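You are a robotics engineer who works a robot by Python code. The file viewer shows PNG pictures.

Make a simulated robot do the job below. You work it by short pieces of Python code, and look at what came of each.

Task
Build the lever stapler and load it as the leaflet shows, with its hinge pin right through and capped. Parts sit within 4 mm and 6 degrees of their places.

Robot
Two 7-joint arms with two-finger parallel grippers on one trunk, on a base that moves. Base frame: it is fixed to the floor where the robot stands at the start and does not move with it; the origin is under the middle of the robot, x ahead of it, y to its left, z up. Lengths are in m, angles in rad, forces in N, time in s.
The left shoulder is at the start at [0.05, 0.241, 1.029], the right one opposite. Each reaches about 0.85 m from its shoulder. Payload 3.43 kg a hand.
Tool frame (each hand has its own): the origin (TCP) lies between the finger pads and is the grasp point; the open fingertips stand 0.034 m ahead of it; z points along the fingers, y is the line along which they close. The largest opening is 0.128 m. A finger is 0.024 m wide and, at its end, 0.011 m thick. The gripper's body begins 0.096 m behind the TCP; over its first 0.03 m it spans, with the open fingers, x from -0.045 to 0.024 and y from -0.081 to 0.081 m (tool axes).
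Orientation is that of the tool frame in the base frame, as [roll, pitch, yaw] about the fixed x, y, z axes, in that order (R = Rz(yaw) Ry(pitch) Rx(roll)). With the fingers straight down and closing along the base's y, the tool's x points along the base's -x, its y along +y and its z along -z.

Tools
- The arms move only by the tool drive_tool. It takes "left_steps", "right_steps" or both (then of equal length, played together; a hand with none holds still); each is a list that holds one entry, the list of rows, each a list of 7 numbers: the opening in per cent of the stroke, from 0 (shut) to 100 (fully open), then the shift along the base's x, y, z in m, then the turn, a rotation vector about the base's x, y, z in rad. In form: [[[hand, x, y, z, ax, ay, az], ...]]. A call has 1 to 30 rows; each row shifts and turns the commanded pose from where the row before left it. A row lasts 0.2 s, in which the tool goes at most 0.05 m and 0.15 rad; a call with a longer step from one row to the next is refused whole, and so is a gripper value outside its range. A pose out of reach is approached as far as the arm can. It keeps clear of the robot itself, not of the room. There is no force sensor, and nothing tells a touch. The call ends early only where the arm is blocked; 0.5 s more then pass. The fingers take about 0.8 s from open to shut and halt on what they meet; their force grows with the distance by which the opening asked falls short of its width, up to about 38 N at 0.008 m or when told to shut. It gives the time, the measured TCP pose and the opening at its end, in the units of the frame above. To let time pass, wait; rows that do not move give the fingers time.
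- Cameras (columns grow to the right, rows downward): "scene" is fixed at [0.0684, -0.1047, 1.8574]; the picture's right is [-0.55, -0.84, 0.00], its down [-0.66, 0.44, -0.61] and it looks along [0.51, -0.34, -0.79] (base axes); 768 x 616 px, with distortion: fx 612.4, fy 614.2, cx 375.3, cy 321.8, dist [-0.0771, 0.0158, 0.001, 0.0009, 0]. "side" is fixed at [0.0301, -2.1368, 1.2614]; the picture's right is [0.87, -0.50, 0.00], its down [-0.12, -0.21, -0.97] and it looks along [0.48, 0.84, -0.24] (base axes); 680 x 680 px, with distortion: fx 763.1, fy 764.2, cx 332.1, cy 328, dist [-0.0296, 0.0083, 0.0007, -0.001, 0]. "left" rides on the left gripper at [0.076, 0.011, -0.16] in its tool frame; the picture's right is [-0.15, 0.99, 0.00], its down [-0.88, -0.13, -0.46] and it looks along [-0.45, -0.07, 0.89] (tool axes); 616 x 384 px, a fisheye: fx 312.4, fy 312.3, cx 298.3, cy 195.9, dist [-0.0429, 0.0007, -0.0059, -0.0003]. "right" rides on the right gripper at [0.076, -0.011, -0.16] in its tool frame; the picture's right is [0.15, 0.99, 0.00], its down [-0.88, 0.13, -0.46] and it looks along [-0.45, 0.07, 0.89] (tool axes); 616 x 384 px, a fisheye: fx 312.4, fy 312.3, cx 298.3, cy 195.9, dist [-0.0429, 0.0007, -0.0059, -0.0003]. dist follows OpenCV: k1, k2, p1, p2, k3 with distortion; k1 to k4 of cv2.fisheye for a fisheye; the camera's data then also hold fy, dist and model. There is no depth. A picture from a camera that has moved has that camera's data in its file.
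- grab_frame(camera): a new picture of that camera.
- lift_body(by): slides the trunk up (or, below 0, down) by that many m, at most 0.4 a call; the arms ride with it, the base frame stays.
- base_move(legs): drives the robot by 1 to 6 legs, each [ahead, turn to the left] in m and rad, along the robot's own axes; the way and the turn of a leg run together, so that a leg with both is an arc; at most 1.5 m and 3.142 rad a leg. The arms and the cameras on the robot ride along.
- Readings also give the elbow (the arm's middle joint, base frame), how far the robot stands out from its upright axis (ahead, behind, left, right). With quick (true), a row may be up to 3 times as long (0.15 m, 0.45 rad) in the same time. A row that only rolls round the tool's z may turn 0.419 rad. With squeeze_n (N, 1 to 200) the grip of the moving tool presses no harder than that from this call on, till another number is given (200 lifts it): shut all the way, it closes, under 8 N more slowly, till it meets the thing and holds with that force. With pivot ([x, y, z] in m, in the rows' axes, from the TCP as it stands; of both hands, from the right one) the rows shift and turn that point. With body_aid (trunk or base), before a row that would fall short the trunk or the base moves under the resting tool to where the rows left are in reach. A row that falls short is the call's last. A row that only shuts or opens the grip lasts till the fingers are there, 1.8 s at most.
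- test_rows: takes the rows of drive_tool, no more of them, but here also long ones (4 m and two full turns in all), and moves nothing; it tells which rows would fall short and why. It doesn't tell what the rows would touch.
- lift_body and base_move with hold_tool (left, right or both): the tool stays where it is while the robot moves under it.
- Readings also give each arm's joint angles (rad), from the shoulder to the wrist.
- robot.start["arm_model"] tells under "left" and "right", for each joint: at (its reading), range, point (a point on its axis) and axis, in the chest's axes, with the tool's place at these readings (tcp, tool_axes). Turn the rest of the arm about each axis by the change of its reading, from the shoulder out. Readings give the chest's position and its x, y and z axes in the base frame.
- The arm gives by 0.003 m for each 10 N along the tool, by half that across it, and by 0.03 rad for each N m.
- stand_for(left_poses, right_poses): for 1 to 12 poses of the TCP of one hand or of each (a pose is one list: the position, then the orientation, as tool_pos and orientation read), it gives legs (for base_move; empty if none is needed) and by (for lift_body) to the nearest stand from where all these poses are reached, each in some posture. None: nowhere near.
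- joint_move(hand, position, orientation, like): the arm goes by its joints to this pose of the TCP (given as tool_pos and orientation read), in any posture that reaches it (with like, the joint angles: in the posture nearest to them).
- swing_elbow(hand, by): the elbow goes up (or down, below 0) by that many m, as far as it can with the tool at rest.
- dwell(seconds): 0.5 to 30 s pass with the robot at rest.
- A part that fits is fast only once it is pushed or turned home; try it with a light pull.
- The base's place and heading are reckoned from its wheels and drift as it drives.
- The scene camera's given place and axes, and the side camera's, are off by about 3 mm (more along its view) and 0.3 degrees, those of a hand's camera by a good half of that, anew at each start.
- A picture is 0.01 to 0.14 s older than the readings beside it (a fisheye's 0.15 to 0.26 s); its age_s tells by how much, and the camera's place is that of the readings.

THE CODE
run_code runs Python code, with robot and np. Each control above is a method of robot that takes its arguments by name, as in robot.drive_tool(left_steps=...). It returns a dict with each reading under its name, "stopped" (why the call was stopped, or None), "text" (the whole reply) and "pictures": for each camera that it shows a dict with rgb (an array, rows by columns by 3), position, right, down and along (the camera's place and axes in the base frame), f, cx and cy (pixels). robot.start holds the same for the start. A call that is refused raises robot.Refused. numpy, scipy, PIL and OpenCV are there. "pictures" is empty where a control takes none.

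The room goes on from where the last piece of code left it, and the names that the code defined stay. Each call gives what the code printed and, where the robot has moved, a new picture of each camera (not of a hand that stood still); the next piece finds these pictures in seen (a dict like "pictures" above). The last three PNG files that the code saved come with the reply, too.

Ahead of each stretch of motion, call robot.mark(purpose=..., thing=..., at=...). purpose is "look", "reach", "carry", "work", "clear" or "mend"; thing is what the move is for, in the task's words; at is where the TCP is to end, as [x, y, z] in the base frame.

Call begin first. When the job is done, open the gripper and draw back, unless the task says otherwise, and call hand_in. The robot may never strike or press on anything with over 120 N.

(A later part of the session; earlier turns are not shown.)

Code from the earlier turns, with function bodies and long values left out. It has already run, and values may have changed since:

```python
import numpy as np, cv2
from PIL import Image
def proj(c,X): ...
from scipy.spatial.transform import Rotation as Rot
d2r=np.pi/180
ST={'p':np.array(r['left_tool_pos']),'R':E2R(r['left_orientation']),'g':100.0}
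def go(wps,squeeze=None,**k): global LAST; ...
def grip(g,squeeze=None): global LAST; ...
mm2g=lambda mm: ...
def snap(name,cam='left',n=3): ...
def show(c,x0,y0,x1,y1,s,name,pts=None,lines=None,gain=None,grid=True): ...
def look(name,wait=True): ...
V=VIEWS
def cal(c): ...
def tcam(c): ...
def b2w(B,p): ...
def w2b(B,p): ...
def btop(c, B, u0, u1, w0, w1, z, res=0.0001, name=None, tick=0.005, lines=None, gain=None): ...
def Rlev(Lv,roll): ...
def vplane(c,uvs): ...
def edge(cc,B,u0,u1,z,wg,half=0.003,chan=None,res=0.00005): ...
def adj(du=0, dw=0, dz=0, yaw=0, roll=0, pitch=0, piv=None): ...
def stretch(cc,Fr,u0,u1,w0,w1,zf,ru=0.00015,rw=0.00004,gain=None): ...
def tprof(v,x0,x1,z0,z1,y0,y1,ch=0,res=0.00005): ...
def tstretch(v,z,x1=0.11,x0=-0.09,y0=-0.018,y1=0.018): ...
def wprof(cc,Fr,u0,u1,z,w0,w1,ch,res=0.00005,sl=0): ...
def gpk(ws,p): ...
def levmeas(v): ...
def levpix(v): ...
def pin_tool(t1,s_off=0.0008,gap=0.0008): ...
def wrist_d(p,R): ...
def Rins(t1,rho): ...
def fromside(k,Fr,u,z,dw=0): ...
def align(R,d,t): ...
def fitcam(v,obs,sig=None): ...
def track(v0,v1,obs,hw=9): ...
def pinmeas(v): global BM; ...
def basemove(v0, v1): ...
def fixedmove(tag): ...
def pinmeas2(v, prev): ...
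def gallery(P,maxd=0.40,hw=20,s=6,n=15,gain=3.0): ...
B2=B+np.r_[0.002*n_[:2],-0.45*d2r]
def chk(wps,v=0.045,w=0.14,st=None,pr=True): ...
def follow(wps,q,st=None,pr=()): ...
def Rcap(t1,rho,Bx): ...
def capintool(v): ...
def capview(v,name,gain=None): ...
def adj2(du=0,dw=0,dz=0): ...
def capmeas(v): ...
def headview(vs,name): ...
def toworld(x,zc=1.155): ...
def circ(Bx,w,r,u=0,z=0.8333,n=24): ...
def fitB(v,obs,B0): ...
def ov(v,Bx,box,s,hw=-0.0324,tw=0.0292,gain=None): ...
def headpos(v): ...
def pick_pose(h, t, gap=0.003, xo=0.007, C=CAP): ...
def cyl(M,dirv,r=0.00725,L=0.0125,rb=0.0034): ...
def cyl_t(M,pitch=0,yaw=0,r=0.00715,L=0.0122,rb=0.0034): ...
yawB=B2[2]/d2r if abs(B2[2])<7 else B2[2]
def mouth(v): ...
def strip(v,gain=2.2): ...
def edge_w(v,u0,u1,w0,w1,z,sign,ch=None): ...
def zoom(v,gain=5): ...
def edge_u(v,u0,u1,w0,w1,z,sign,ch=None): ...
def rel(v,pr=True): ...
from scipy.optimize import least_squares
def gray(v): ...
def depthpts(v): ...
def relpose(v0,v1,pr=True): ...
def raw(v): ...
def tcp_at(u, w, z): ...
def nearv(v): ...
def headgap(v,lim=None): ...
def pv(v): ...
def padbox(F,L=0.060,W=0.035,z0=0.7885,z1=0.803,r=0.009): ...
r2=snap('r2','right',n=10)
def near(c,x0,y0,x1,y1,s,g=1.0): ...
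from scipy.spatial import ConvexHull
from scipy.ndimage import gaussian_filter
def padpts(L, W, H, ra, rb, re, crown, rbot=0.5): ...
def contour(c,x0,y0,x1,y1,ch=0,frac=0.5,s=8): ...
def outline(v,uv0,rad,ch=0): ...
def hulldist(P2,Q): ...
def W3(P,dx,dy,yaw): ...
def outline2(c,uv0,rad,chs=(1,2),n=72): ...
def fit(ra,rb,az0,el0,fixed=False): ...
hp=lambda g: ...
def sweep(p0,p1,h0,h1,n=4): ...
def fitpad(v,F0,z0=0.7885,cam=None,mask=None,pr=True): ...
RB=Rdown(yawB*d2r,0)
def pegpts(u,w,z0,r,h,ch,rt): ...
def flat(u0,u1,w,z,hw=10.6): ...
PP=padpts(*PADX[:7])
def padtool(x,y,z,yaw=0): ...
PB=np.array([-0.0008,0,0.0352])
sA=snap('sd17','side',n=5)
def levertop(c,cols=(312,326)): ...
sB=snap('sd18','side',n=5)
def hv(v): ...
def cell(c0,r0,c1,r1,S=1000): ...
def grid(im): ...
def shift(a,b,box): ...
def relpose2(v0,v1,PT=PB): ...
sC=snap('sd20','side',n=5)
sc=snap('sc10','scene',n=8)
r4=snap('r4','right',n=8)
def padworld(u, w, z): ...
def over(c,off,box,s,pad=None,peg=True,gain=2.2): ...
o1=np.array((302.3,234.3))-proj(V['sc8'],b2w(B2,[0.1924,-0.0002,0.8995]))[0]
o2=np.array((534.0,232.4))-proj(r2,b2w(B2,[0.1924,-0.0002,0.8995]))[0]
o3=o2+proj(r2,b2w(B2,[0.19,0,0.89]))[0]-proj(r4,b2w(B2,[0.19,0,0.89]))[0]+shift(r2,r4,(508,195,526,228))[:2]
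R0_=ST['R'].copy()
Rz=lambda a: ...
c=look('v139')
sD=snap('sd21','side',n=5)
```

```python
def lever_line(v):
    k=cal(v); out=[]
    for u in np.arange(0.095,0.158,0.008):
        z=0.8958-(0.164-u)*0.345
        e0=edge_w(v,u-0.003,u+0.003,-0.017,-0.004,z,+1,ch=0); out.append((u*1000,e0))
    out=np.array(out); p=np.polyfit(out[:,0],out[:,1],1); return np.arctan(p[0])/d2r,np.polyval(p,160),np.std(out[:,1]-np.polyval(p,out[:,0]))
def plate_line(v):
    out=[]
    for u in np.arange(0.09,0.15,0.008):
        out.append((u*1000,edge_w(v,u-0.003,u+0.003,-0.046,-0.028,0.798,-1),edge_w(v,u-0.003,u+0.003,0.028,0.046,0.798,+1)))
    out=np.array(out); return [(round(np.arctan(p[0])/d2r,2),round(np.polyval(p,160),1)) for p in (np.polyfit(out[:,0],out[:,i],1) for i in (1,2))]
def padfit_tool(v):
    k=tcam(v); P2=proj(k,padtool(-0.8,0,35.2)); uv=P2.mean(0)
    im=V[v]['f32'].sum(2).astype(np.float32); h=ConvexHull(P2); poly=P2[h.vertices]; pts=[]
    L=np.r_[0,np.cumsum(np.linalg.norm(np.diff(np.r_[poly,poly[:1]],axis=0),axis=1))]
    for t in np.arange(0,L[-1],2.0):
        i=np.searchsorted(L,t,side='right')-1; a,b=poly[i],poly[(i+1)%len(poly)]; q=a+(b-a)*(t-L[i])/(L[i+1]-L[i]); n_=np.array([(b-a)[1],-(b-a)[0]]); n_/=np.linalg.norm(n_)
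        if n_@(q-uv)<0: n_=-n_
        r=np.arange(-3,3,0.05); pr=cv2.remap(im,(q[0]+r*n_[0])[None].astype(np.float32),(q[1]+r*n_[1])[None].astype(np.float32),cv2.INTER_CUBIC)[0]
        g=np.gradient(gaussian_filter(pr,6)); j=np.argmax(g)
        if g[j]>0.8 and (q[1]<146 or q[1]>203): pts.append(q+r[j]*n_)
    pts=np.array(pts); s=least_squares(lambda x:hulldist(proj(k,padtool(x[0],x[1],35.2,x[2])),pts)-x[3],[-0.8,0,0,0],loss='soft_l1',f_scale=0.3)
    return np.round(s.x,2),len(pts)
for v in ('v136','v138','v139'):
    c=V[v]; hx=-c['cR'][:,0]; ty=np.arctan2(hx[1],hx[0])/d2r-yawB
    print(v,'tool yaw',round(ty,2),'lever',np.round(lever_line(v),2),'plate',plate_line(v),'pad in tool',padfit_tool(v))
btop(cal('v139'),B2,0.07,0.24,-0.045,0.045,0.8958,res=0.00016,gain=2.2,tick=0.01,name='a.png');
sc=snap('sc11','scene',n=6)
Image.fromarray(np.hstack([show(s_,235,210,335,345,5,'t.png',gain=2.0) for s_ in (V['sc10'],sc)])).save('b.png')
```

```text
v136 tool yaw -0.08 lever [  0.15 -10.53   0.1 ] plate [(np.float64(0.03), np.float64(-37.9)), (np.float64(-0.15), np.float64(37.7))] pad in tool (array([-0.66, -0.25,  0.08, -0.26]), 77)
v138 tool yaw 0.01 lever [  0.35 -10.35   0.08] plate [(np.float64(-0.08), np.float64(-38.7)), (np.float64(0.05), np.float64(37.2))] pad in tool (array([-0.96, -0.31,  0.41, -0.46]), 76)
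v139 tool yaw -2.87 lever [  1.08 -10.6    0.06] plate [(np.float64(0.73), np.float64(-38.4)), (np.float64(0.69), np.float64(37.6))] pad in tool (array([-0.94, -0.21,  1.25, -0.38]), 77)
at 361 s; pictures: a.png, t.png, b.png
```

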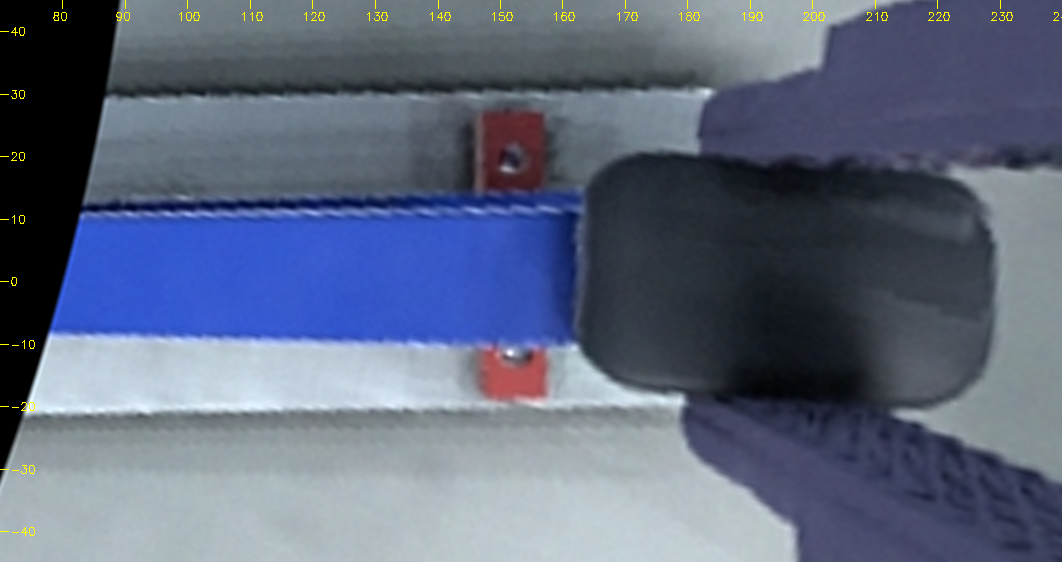

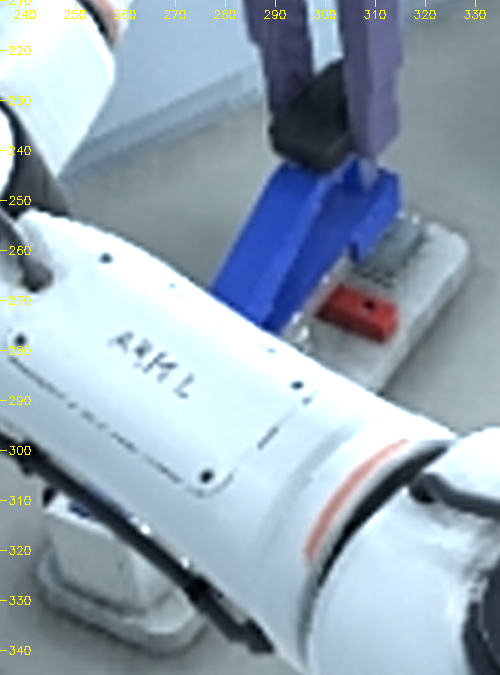

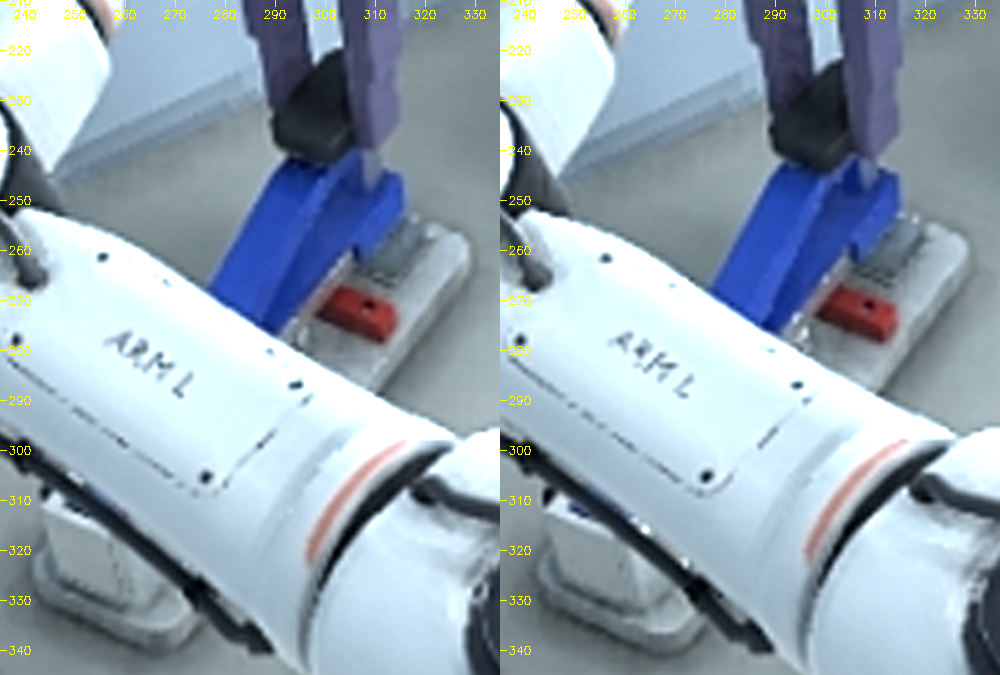

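```python
def status(v,ref=None):
    c=V[v]; hx=-c['cR'][:,0]; ty=np.arctan2(hx[1],hx[0])/d2r-yawB; ll=lever_line(v); pl=plate_line(v); pf=padfit_tool(v)[0]
    print(v,'tool yaw %.2f'%ty,'lever %.2f'%(ll[0]-0.15),'plate',[float(p[0]) for p in pl],'pad in tool',pf,'=> pad on lever %.2f'%(ty-pf[2]+0.08-(ll[0]-0.15)),'| z',[round(float((p+R@PB)[2])*1000,1) for p,R in ((c['cp'],c['cR']),(c['tp'],c['tR']))])
go([(adj2(0,0,-4.0),None,None)],v=0.0015)
c=look('v140'); sE=snap('sd22','side',n=5)
status('v136'); status('v139'); status('v140'); relpose2('v139','v140')
print('gripper',shift(sD,sE,(318,205,358,232)),'lever',shift(sA,sE,(305,288,322,298)))
Image.fromarray(np.hstack([hv('v139'),hv('v140')])).save('a.png')
```

```text
t 361.8 stop None p [ 0.979  -0.5285  0.9316] err mm [-0.8  0.2  5.6] rot deg [ 0.17 -0.47 -2.94] open 0.0338 q [1.447, 0.675, -1.304, 1.318, 1.422, -1.73, -0.159] el [0.7971, -0.2926, 1.1217]
v140 cam-tool [ 0.9792 -0.527   0.9314] err mm [-0.6  1.7  5.4] rot [ 0.2  -0.32 -2.85] open 0.0338
v136 tool yaw -0.08 lever 0.00 plate [0.03, -0.15] pad in tool [-0.66 -0.25  0.08 -0.26] => pad on lever -0.09 | z [909.4, 909.8]
v139 tool yaw -2.87 lever 0.93 plate [0.73, 0.69] pad in tool [-0.94 -0.21  1.25 -0.38] => pad on lever -4.97 | z [896.4, 896.6]
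v140 tool yaw -2.85 lever 0.93 plate [0.71, 0.72] pad in tool [-0.95 -0.2   1.28 -0.38] => pad on lever -4.97 | z [896.2, 896.3]
v139 v140 moved [ 0.13  0.03 -0.2 ] rot [0.7 0.9 0.1] 88 0.03
gripper [0.18 0.12 1.  ] lever [ 0.06 -0.09  0.99]
at 362 s; pictures: scene, side, a.png
```

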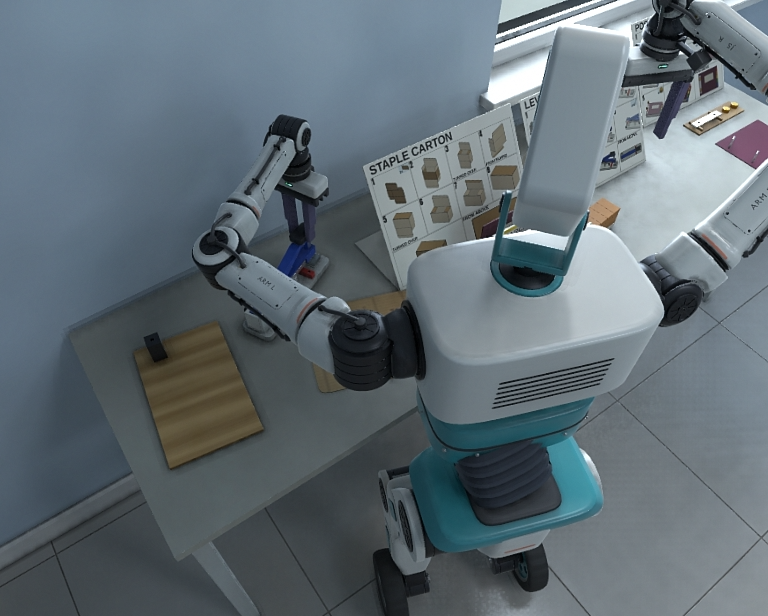

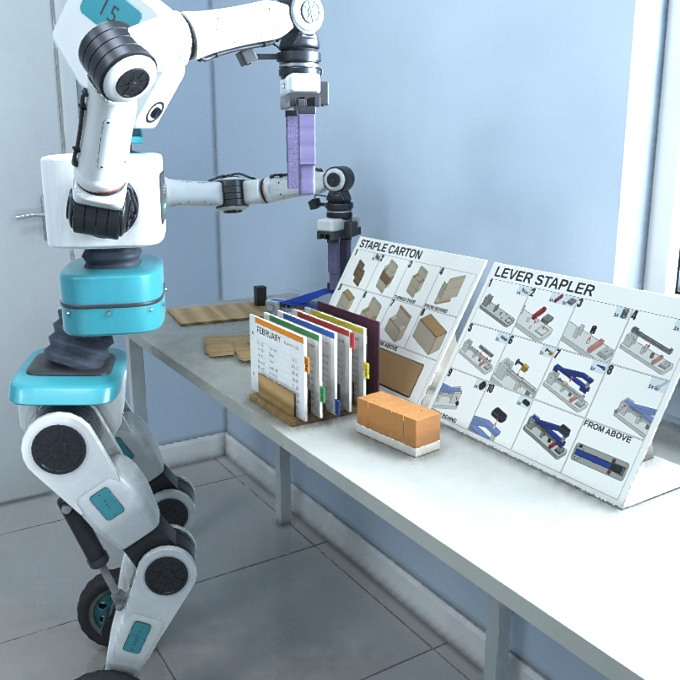

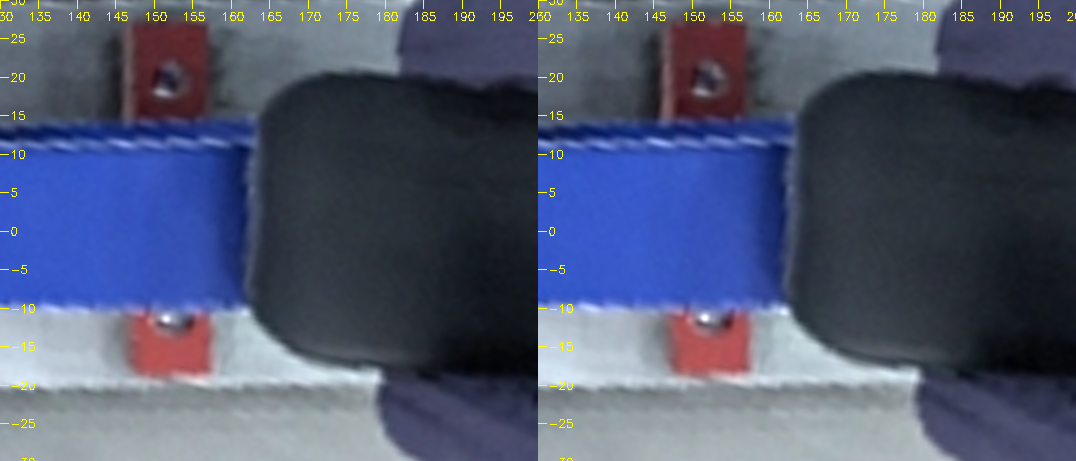

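```python
go([(adj2(0,0,3.5),Rz(-4.1)@R0_,None)],v=0.002,w=0.04)
c=look('v141'); status('v140'); status('v141'); relpose2('v140','v141')
Image.fromarray(np.hstack([hv('v140'),hv('v141')])).save('a.png')
```

```text
t 363.4 stop None p [ 0.9784 -0.5281  0.9318] err mm [-1.4  0.6  2.3] rot deg [-0.02 -0.23  0.3 ] open 0.0338 q [1.478, 0.684, -1.342, 1.323, 1.456, -1.714, -0.169] el [0.7951, -0.2891, 1.1247]
v141 cam-tool [ 0.9785 -0.5273  0.932 ] err mm [-1.3  1.4  2.6] rot [-0.12 -0.26  0.21] open 0.034
v140 tool yaw -2.85 lever 0.93 plate [0.71, 0.72] pad in tool [-0.95 -0.2   1.28 -0.38] => pad on lever -4.97 | z [896.2, 896.3]
v141 tool yaw -3.89 lever 0.52 plate [0.6, 0.58] pad in tool [-0.97 -0.2   0.86 -0.38] => pad on lever -5.20 | z [896.8, 896.6]
v140 v141 moved [-0.38 -0.49  0.47] rot [ -6.    2.4 -16.4] 94 0.15
at 364 s; pictures: scene, side, a.png
```

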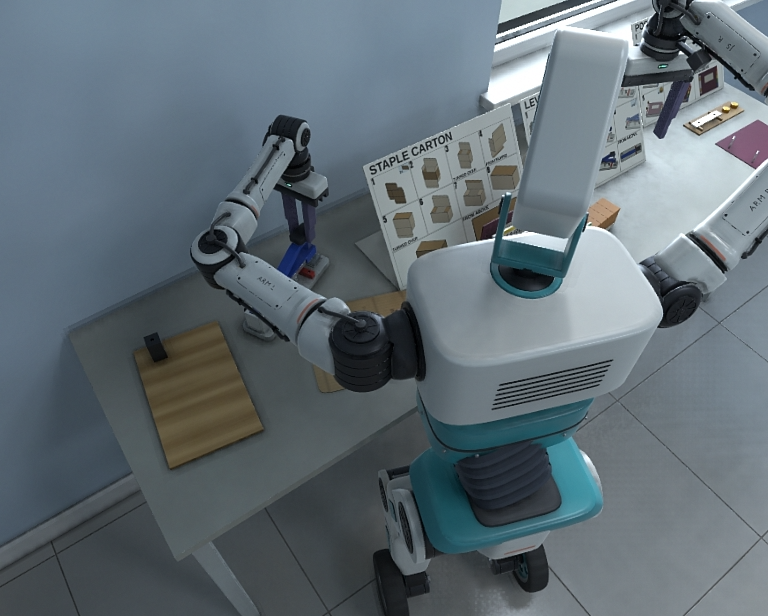

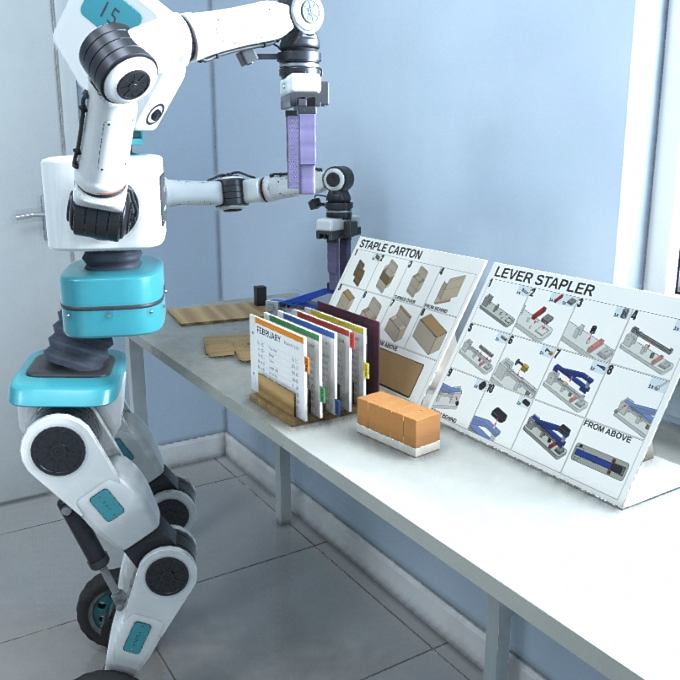

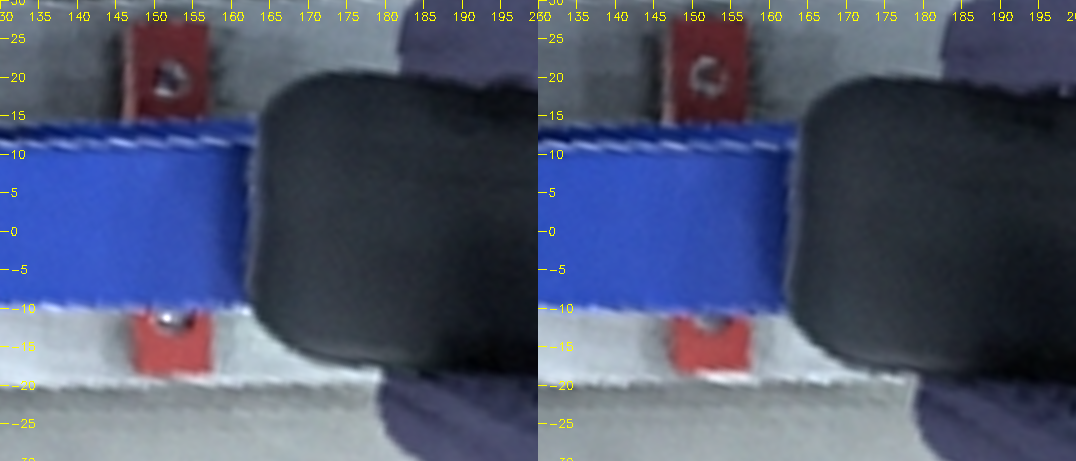

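```python
robot.mark(purpose='mend', thing='pad', at=[float(x) for x in b2w(B2,[0.193,0,0.931])])
go([(adj2(0,0,-5.0),None,None),(adj2(0,0,-5.0),Rz(3.0)@R0_,None)],v=0.002,w=0.03,smooth=False)
c=look('v142'); status('v141'); status('v142'); relpose2('v141','v142')
Image.fromarray(np.hstack([hv('v141'),hv('v142')])).save('a.png')
```

```text
t 365.6 stop None p [ 0.9795 -0.5278  0.932 ] err mm [-0.3  0.9  7.5] rot deg [ 0.04 -0.54 -3.64] open 0.0349 q [1.473, 0.681, -1.335, 1.319, 1.445, -1.716, -0.119] el [0.796, -0.2893, 1.1246]
v142 cam-tool [ 0.9793 -0.5282  0.9314] err mm [-0.5  0.5  7. ] rot [ 0.   -0.51 -3.63] open 0.0349
v141 tool yaw -3.89 lever 0.52 plate [0.6, 0.58] pad in tool [-0.97 -0.2   0.86 -0.38] => pad on lever -5.20 | z [896.8, 896.6]
v142 tool yaw -0.63 lever 1.16 plate [0.6, 0.83] pad in tool [-0.4  -0.1   3.4  -0.46] => pad on lever -5.11 | z [896.3, 896.8]
v141 v142 moved [ 1.01  0.5  -1.06] rot [ 1.3 -4.8 55.7] 98 0.2
at 366 s; pictures: scene, left, side, a.png
```

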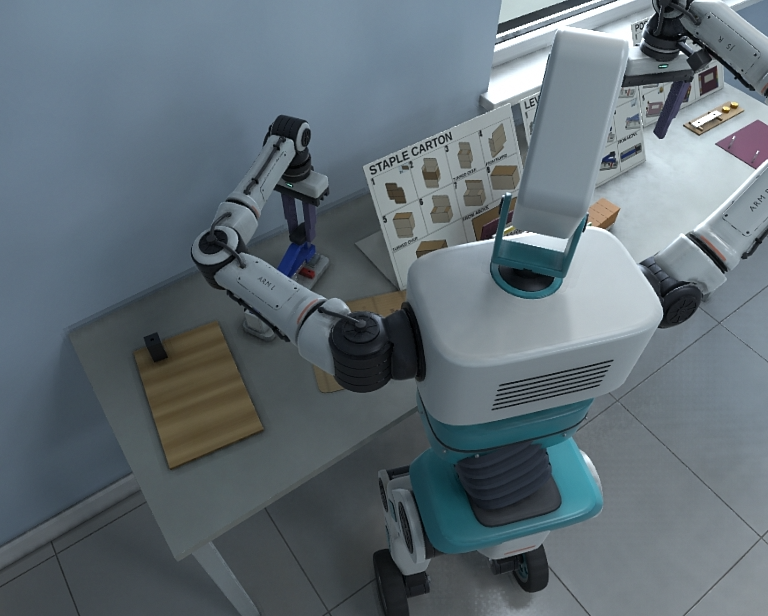

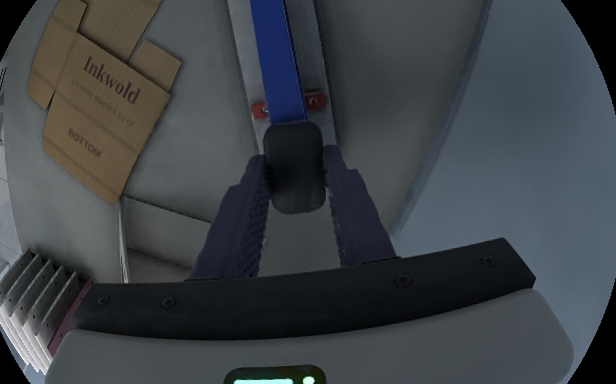

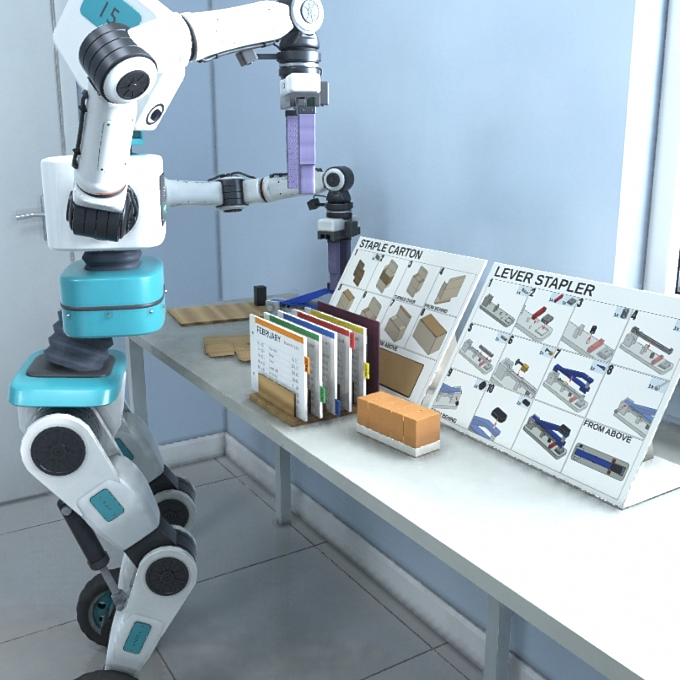

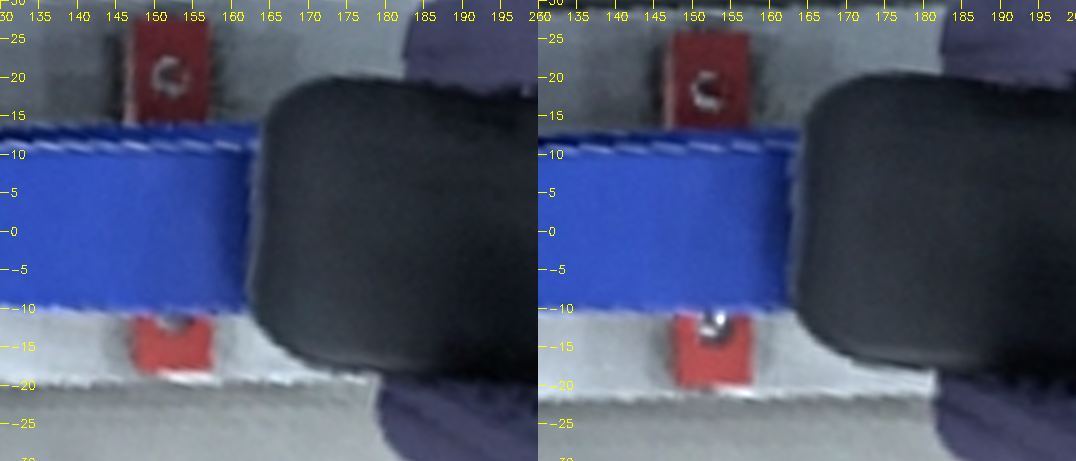

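```python
robot.mark(purpose='clear', thing='pad', at=[float(x) for x in adj2(0,0,50)])
go([(adj2(0,0,6.0),Rz(-3.5)@R0_,None)],v=0.003,w=0.05)
grip(mm2g(64))
go([(adj2(0,0,22),None,None),(adj2(-8,-6,42),None,mm2g(90))],v=0.018)
c=look('v143')
btop(cal('v143'),B2,0.06,0.245,-0.045,0.045,0.900,res=0.00016,gain=2.2,tick=0.01,name='a.png');
```

```text
t 367.2 stop None p [ 0.9775 -0.5274  0.931 ] err mm [-2.3  1.3  0.5] rot deg [-0.43 -0.16  0.11] open 0.0339 q [1.471, 0.686, -1.328, 1.325, 1.452, -1.716, -0.166] el [0.7951, -0.291, 1.1205]
t 368.3 stop None p [ 0.9775 -0.5273  0.9309] err mm [-2.3  1.4  0.4] rot deg [ 0.02 -0.47 -0.12] open 0.0641 q [1.471, 0.684, -1.332, 1.326, 1.447, -1.719, -0.164] el [0.7969, -0.2926, 1.1244]
t 369.7 stop None p [ 0.9693 -0.5216  0.9743] err mm [-1.4  2.8  1.8] rot deg [-0.08 -0.51 -0.12] open 0.09 q [1.531, 0.702, -1.293, 1.365, 1.482, -1.805, -0.141] el [0.794, -0.2858, 1.1417]
v143 cam-tool [ 0.9704 -0.5233  0.9736] err mm [-0.3  1.1  1.2] rot [-0.12 -0.43 -0.09] open 0.09
at 370 s; pictures: scene, left, side, a.png
```

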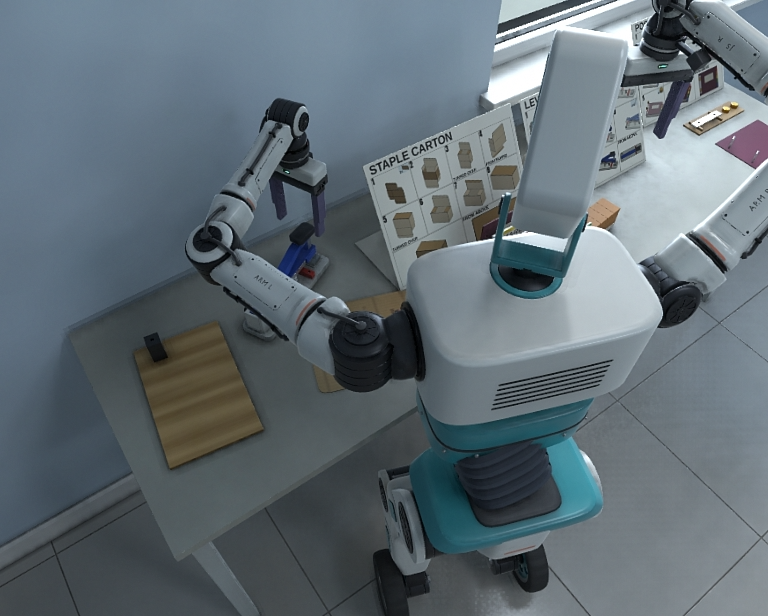

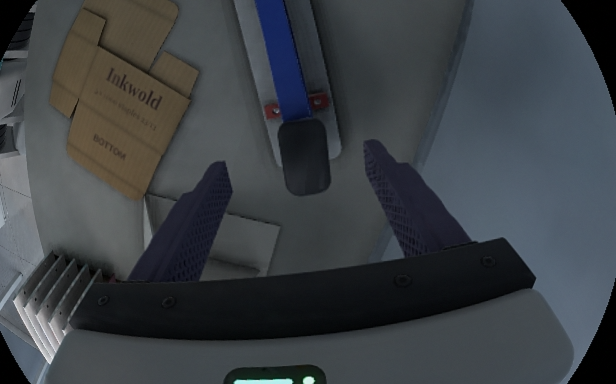

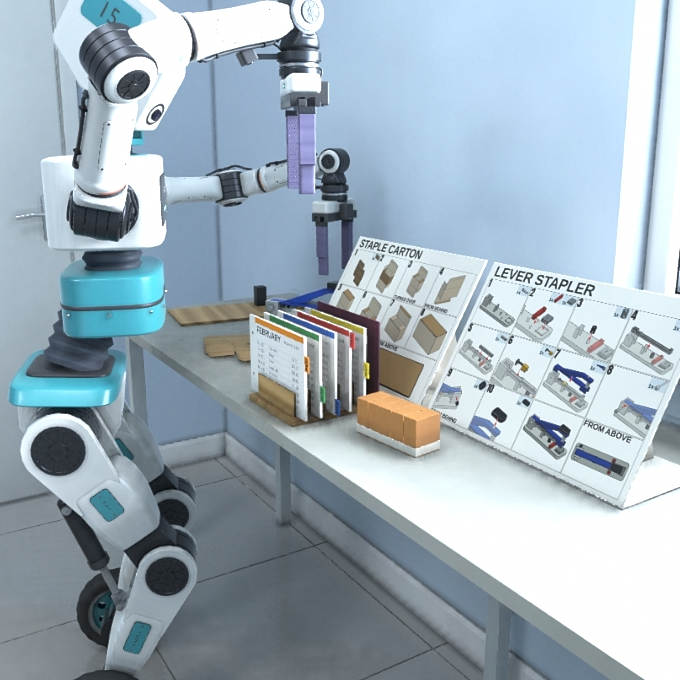

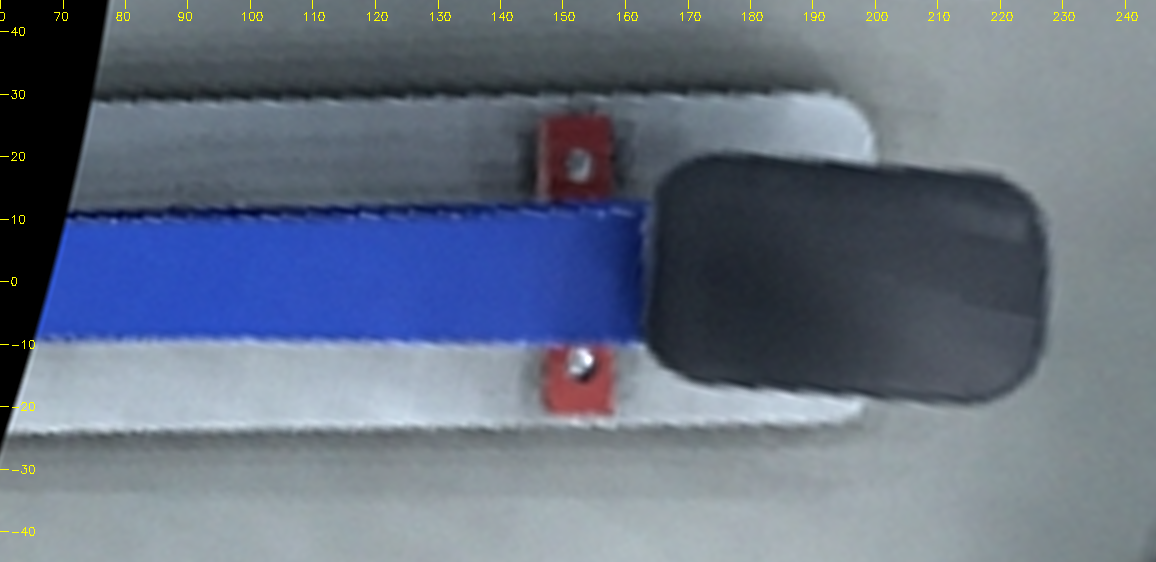

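```python
def line(v,us,w0,w1,z,sign,ch=None):
    o=np.array([(u*1000,edge_w(v,u-0.002,u+0.002,w0,w1,z,sign,ch)) for u in us]); p=np.polyfit(o[:,0],o[:,1],1)
    return round(np.arctan(p[0])/d2r,2),round(np.polyval(p,193),2),round(np.std(o[:,1]-np.polyval(p,o[:,0])),2)
v='v143'
print('pad far',line(v,np.arange(0.176,0.213,0.003),0.012,0.024,0.903,-1),'near',line(v,np.arange(0.175,0.211,0.003),-0.024,-0.012,0.903,+1))
print('plate far',line(v,np.arange(0.08,0.215,0.008),0.030,0.046,0.798,+1),'near',line(v,np.arange(0.07,0.20,0.008),-0.046,-0.030,0.798,-1))
print('lever',lever_line(v))
F=np.r_[b2w(B2,[0.193,0,0])[:2],B2[2]+np.pi-4.3*d2r]
k=cal(v); im=V[v]['f32'].sum(2).astype(np.float32)
def Wp(x):
    Fx=np.r_[b2w(B2,[x[0]*1e-3,x[1]*1e-3,0])[:2],B2[2]+np.pi+x[2]*d2r]
    return np.c_[Fx[0]+1e-3*(PP[:,0]*np.cos(Fx[2])-PP[:,1]*np.sin(Fx[2])),Fx[1]+1e-3*(PP[:,0]*np.sin(Fx[2])+PP[:,1]*np.cos(Fx[2])),0.8962+PP[:,2]*1e-3]
P2=proj(k,Wp([193,0.7,-4.3])); uv=P2.mean(0); poly=P2[ConvexHull(P2).vertices]; pts=[]
L=np.r_[0,np.cumsum(np.linalg.norm(np.diff(np.r_[poly,poly[:1]],axis=0),axis=1))]
for t in np.arange(0,L[-1],1.0):
    i=np.searchsorted(L,t,side='right')-1; a,b=poly[i],poly[(i+1)%len(poly)]; q=a+(b-a)*(t-L[i])/(L[i+1]-L[i]); n_=np.array([(b-a)[1],-(b-a)[0]]); n_/=np.linalg.norm(n_); n_*=np.sign(n_@(q-uv))
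    r=np.arange(-3,3,0.05); pr=cv2.remap(im,(q[0]+r*n_[0])[None].astype(np.float32),(q[1]+r*n_[1])[None].astype(np.float32),cv2.INTER_CUBIC)[0]
    g=np.gradient(gaussian_filter(pr,6)); j=np.argmax(g)
    if g[j]>0.8: pts.append(q+r[j]*n_)
s=least_squares(lambda x:hulldist(proj(k,Wp(x)),np.array(pts))-x[3],[193,0.7,-4.3,0],loss='soft_l1',f_scale=0.3); print('pad fit',np.round(s.x,2),len(pts),np.median(abs(s.fun)))
```

```text
pad far (np.float64(-4.72), np.float64(19.13), np.float64(0.1)) near (np.float64(-4.66), np.float64(-17.87), np.float64(0.08))
plate far (np.float64(0.87), np.float64(38.42), np.float64(0.12)) near (np.float64(0.58), np.float64(-37.95), np.float64(0.17))
lever (np.float64(1.177718123387165), np.float64(-10.422676865894442), np.float64(0.1167239914070132))
pad fit [194.41   0.56  -4.49  -0.26] 209 0.2329605035680003
at 370 s; pictures: none, as the robot has not moved
```

```python
pF=b2w(B2,[0.075,-0.03,1.015])
wps=[(ST['p']+(pF-ST['p'])*[0.4,0.4,0.7],None,100),(pF,RB,100)]
chk(wps,v=0.03)
robot.mark(purpose='clear', thing='stapler', at=[float(x) for x in pF])
go(wps,v=0.03)
c=look('v144')
btop(cal('v144'),B2,-0.04,0.26,-0.06,0.06,0.84,res=0.00026,gain=2.2,tick=0.02,name='a.png');
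sc=snap('sc12','scene',n=6); r5=snap('r5','right',n=6)
i1=show(sc,232,210,342,345,5,'t.png',gain=2.0,grid=False); i2=show(r5,485,130,595,265,5,'t.png',gain=2.2,grid=False)
Image.fromarray(np.hstack([i1,i2[::-1,::-1]])).save('b.png')
```

```text
6 rows; wrist 0.418 0.493 | every row is in reach
t 371.8 stop None p [ 0.897  -0.4342  1.0154] err mm [-0.4  3.5  0.4] rot deg [ 0.1  -0.31 -0.13] open 0.1283 q [1.625, 1.047, -1.302, 1.768, 1.656, -1.874, 0.01] el [0.7472, -0.1908, 1.1597]
v144 cam-tool [ 0.897  -0.4348  1.0164] err mm [-0.4  2.9  1.4] rot [ 0.2  -0.15 -0.06] open 0.1283
at 372 s; pictures: scene, left, side, a.png, t.png, b.png
```

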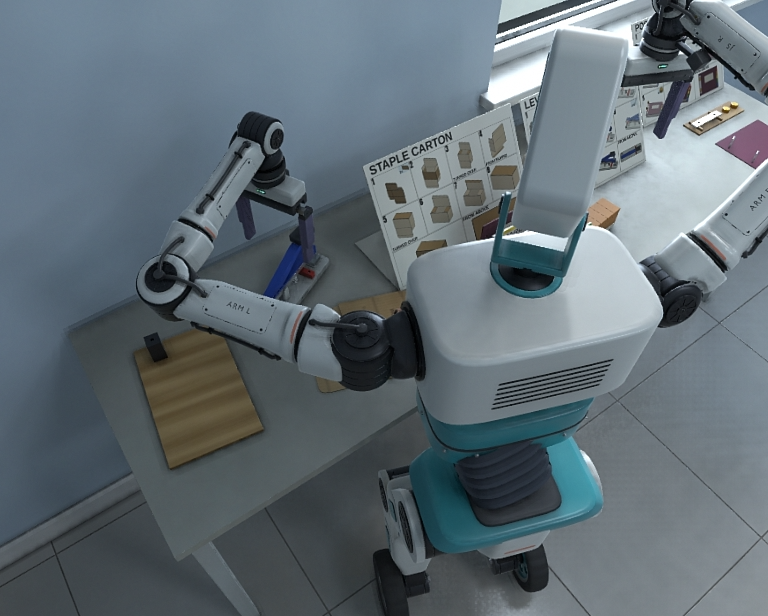

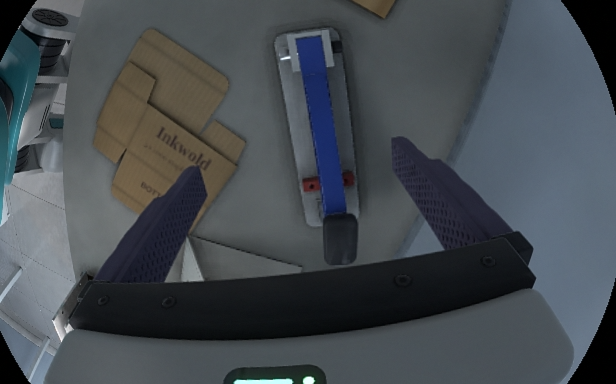

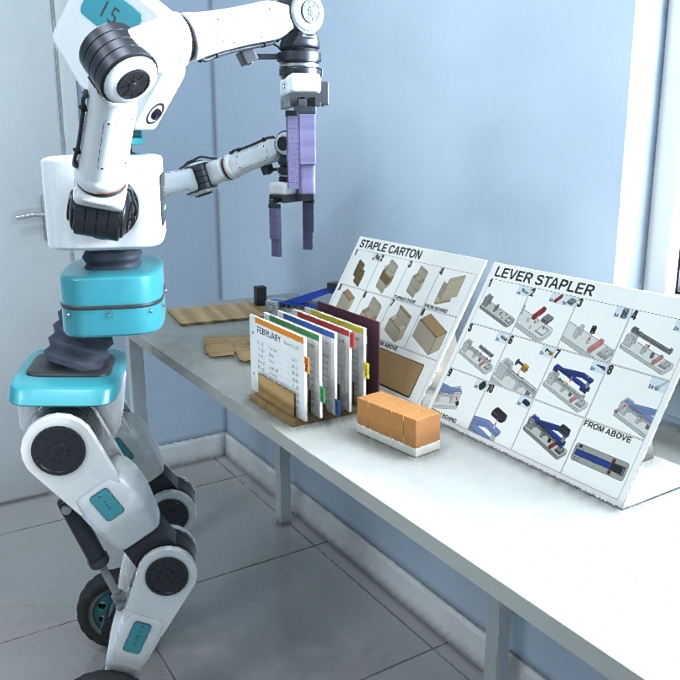

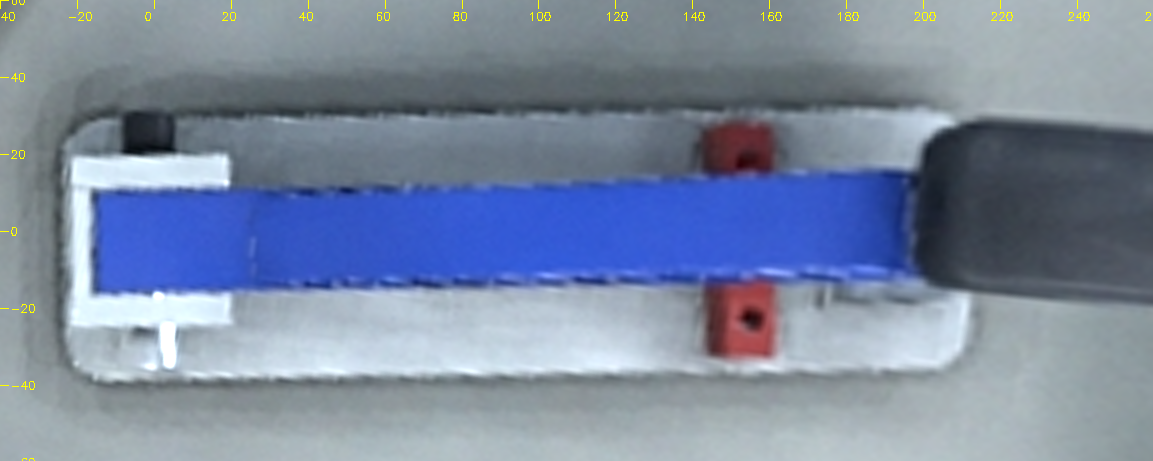

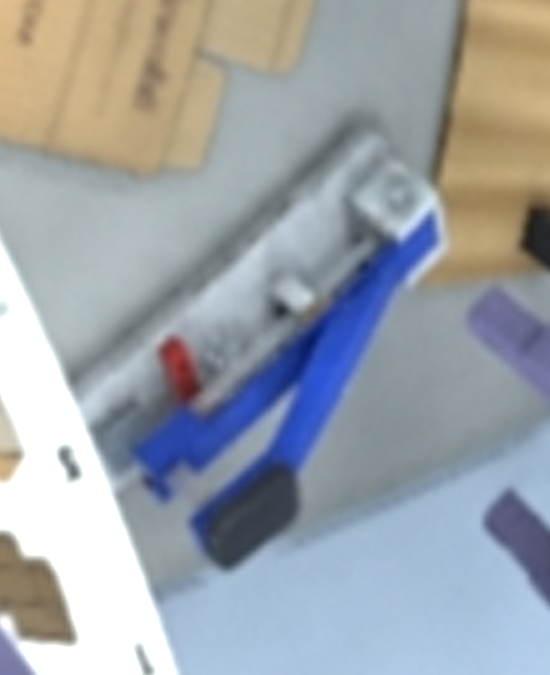

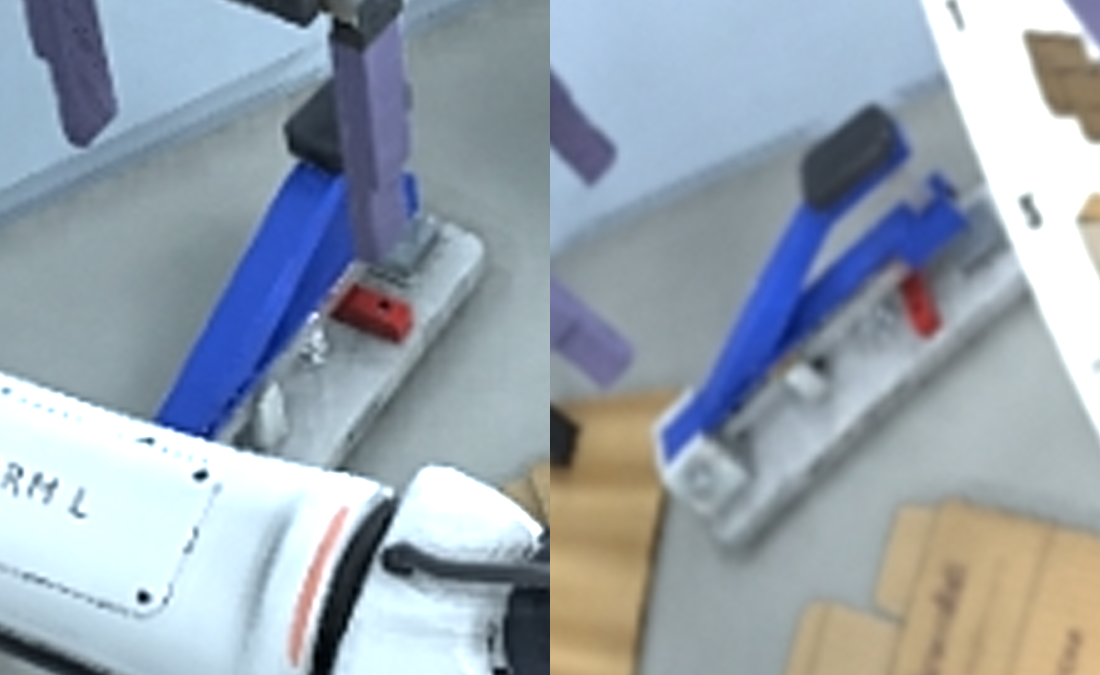

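Request:
hand_in()

```text
Handed in.
```

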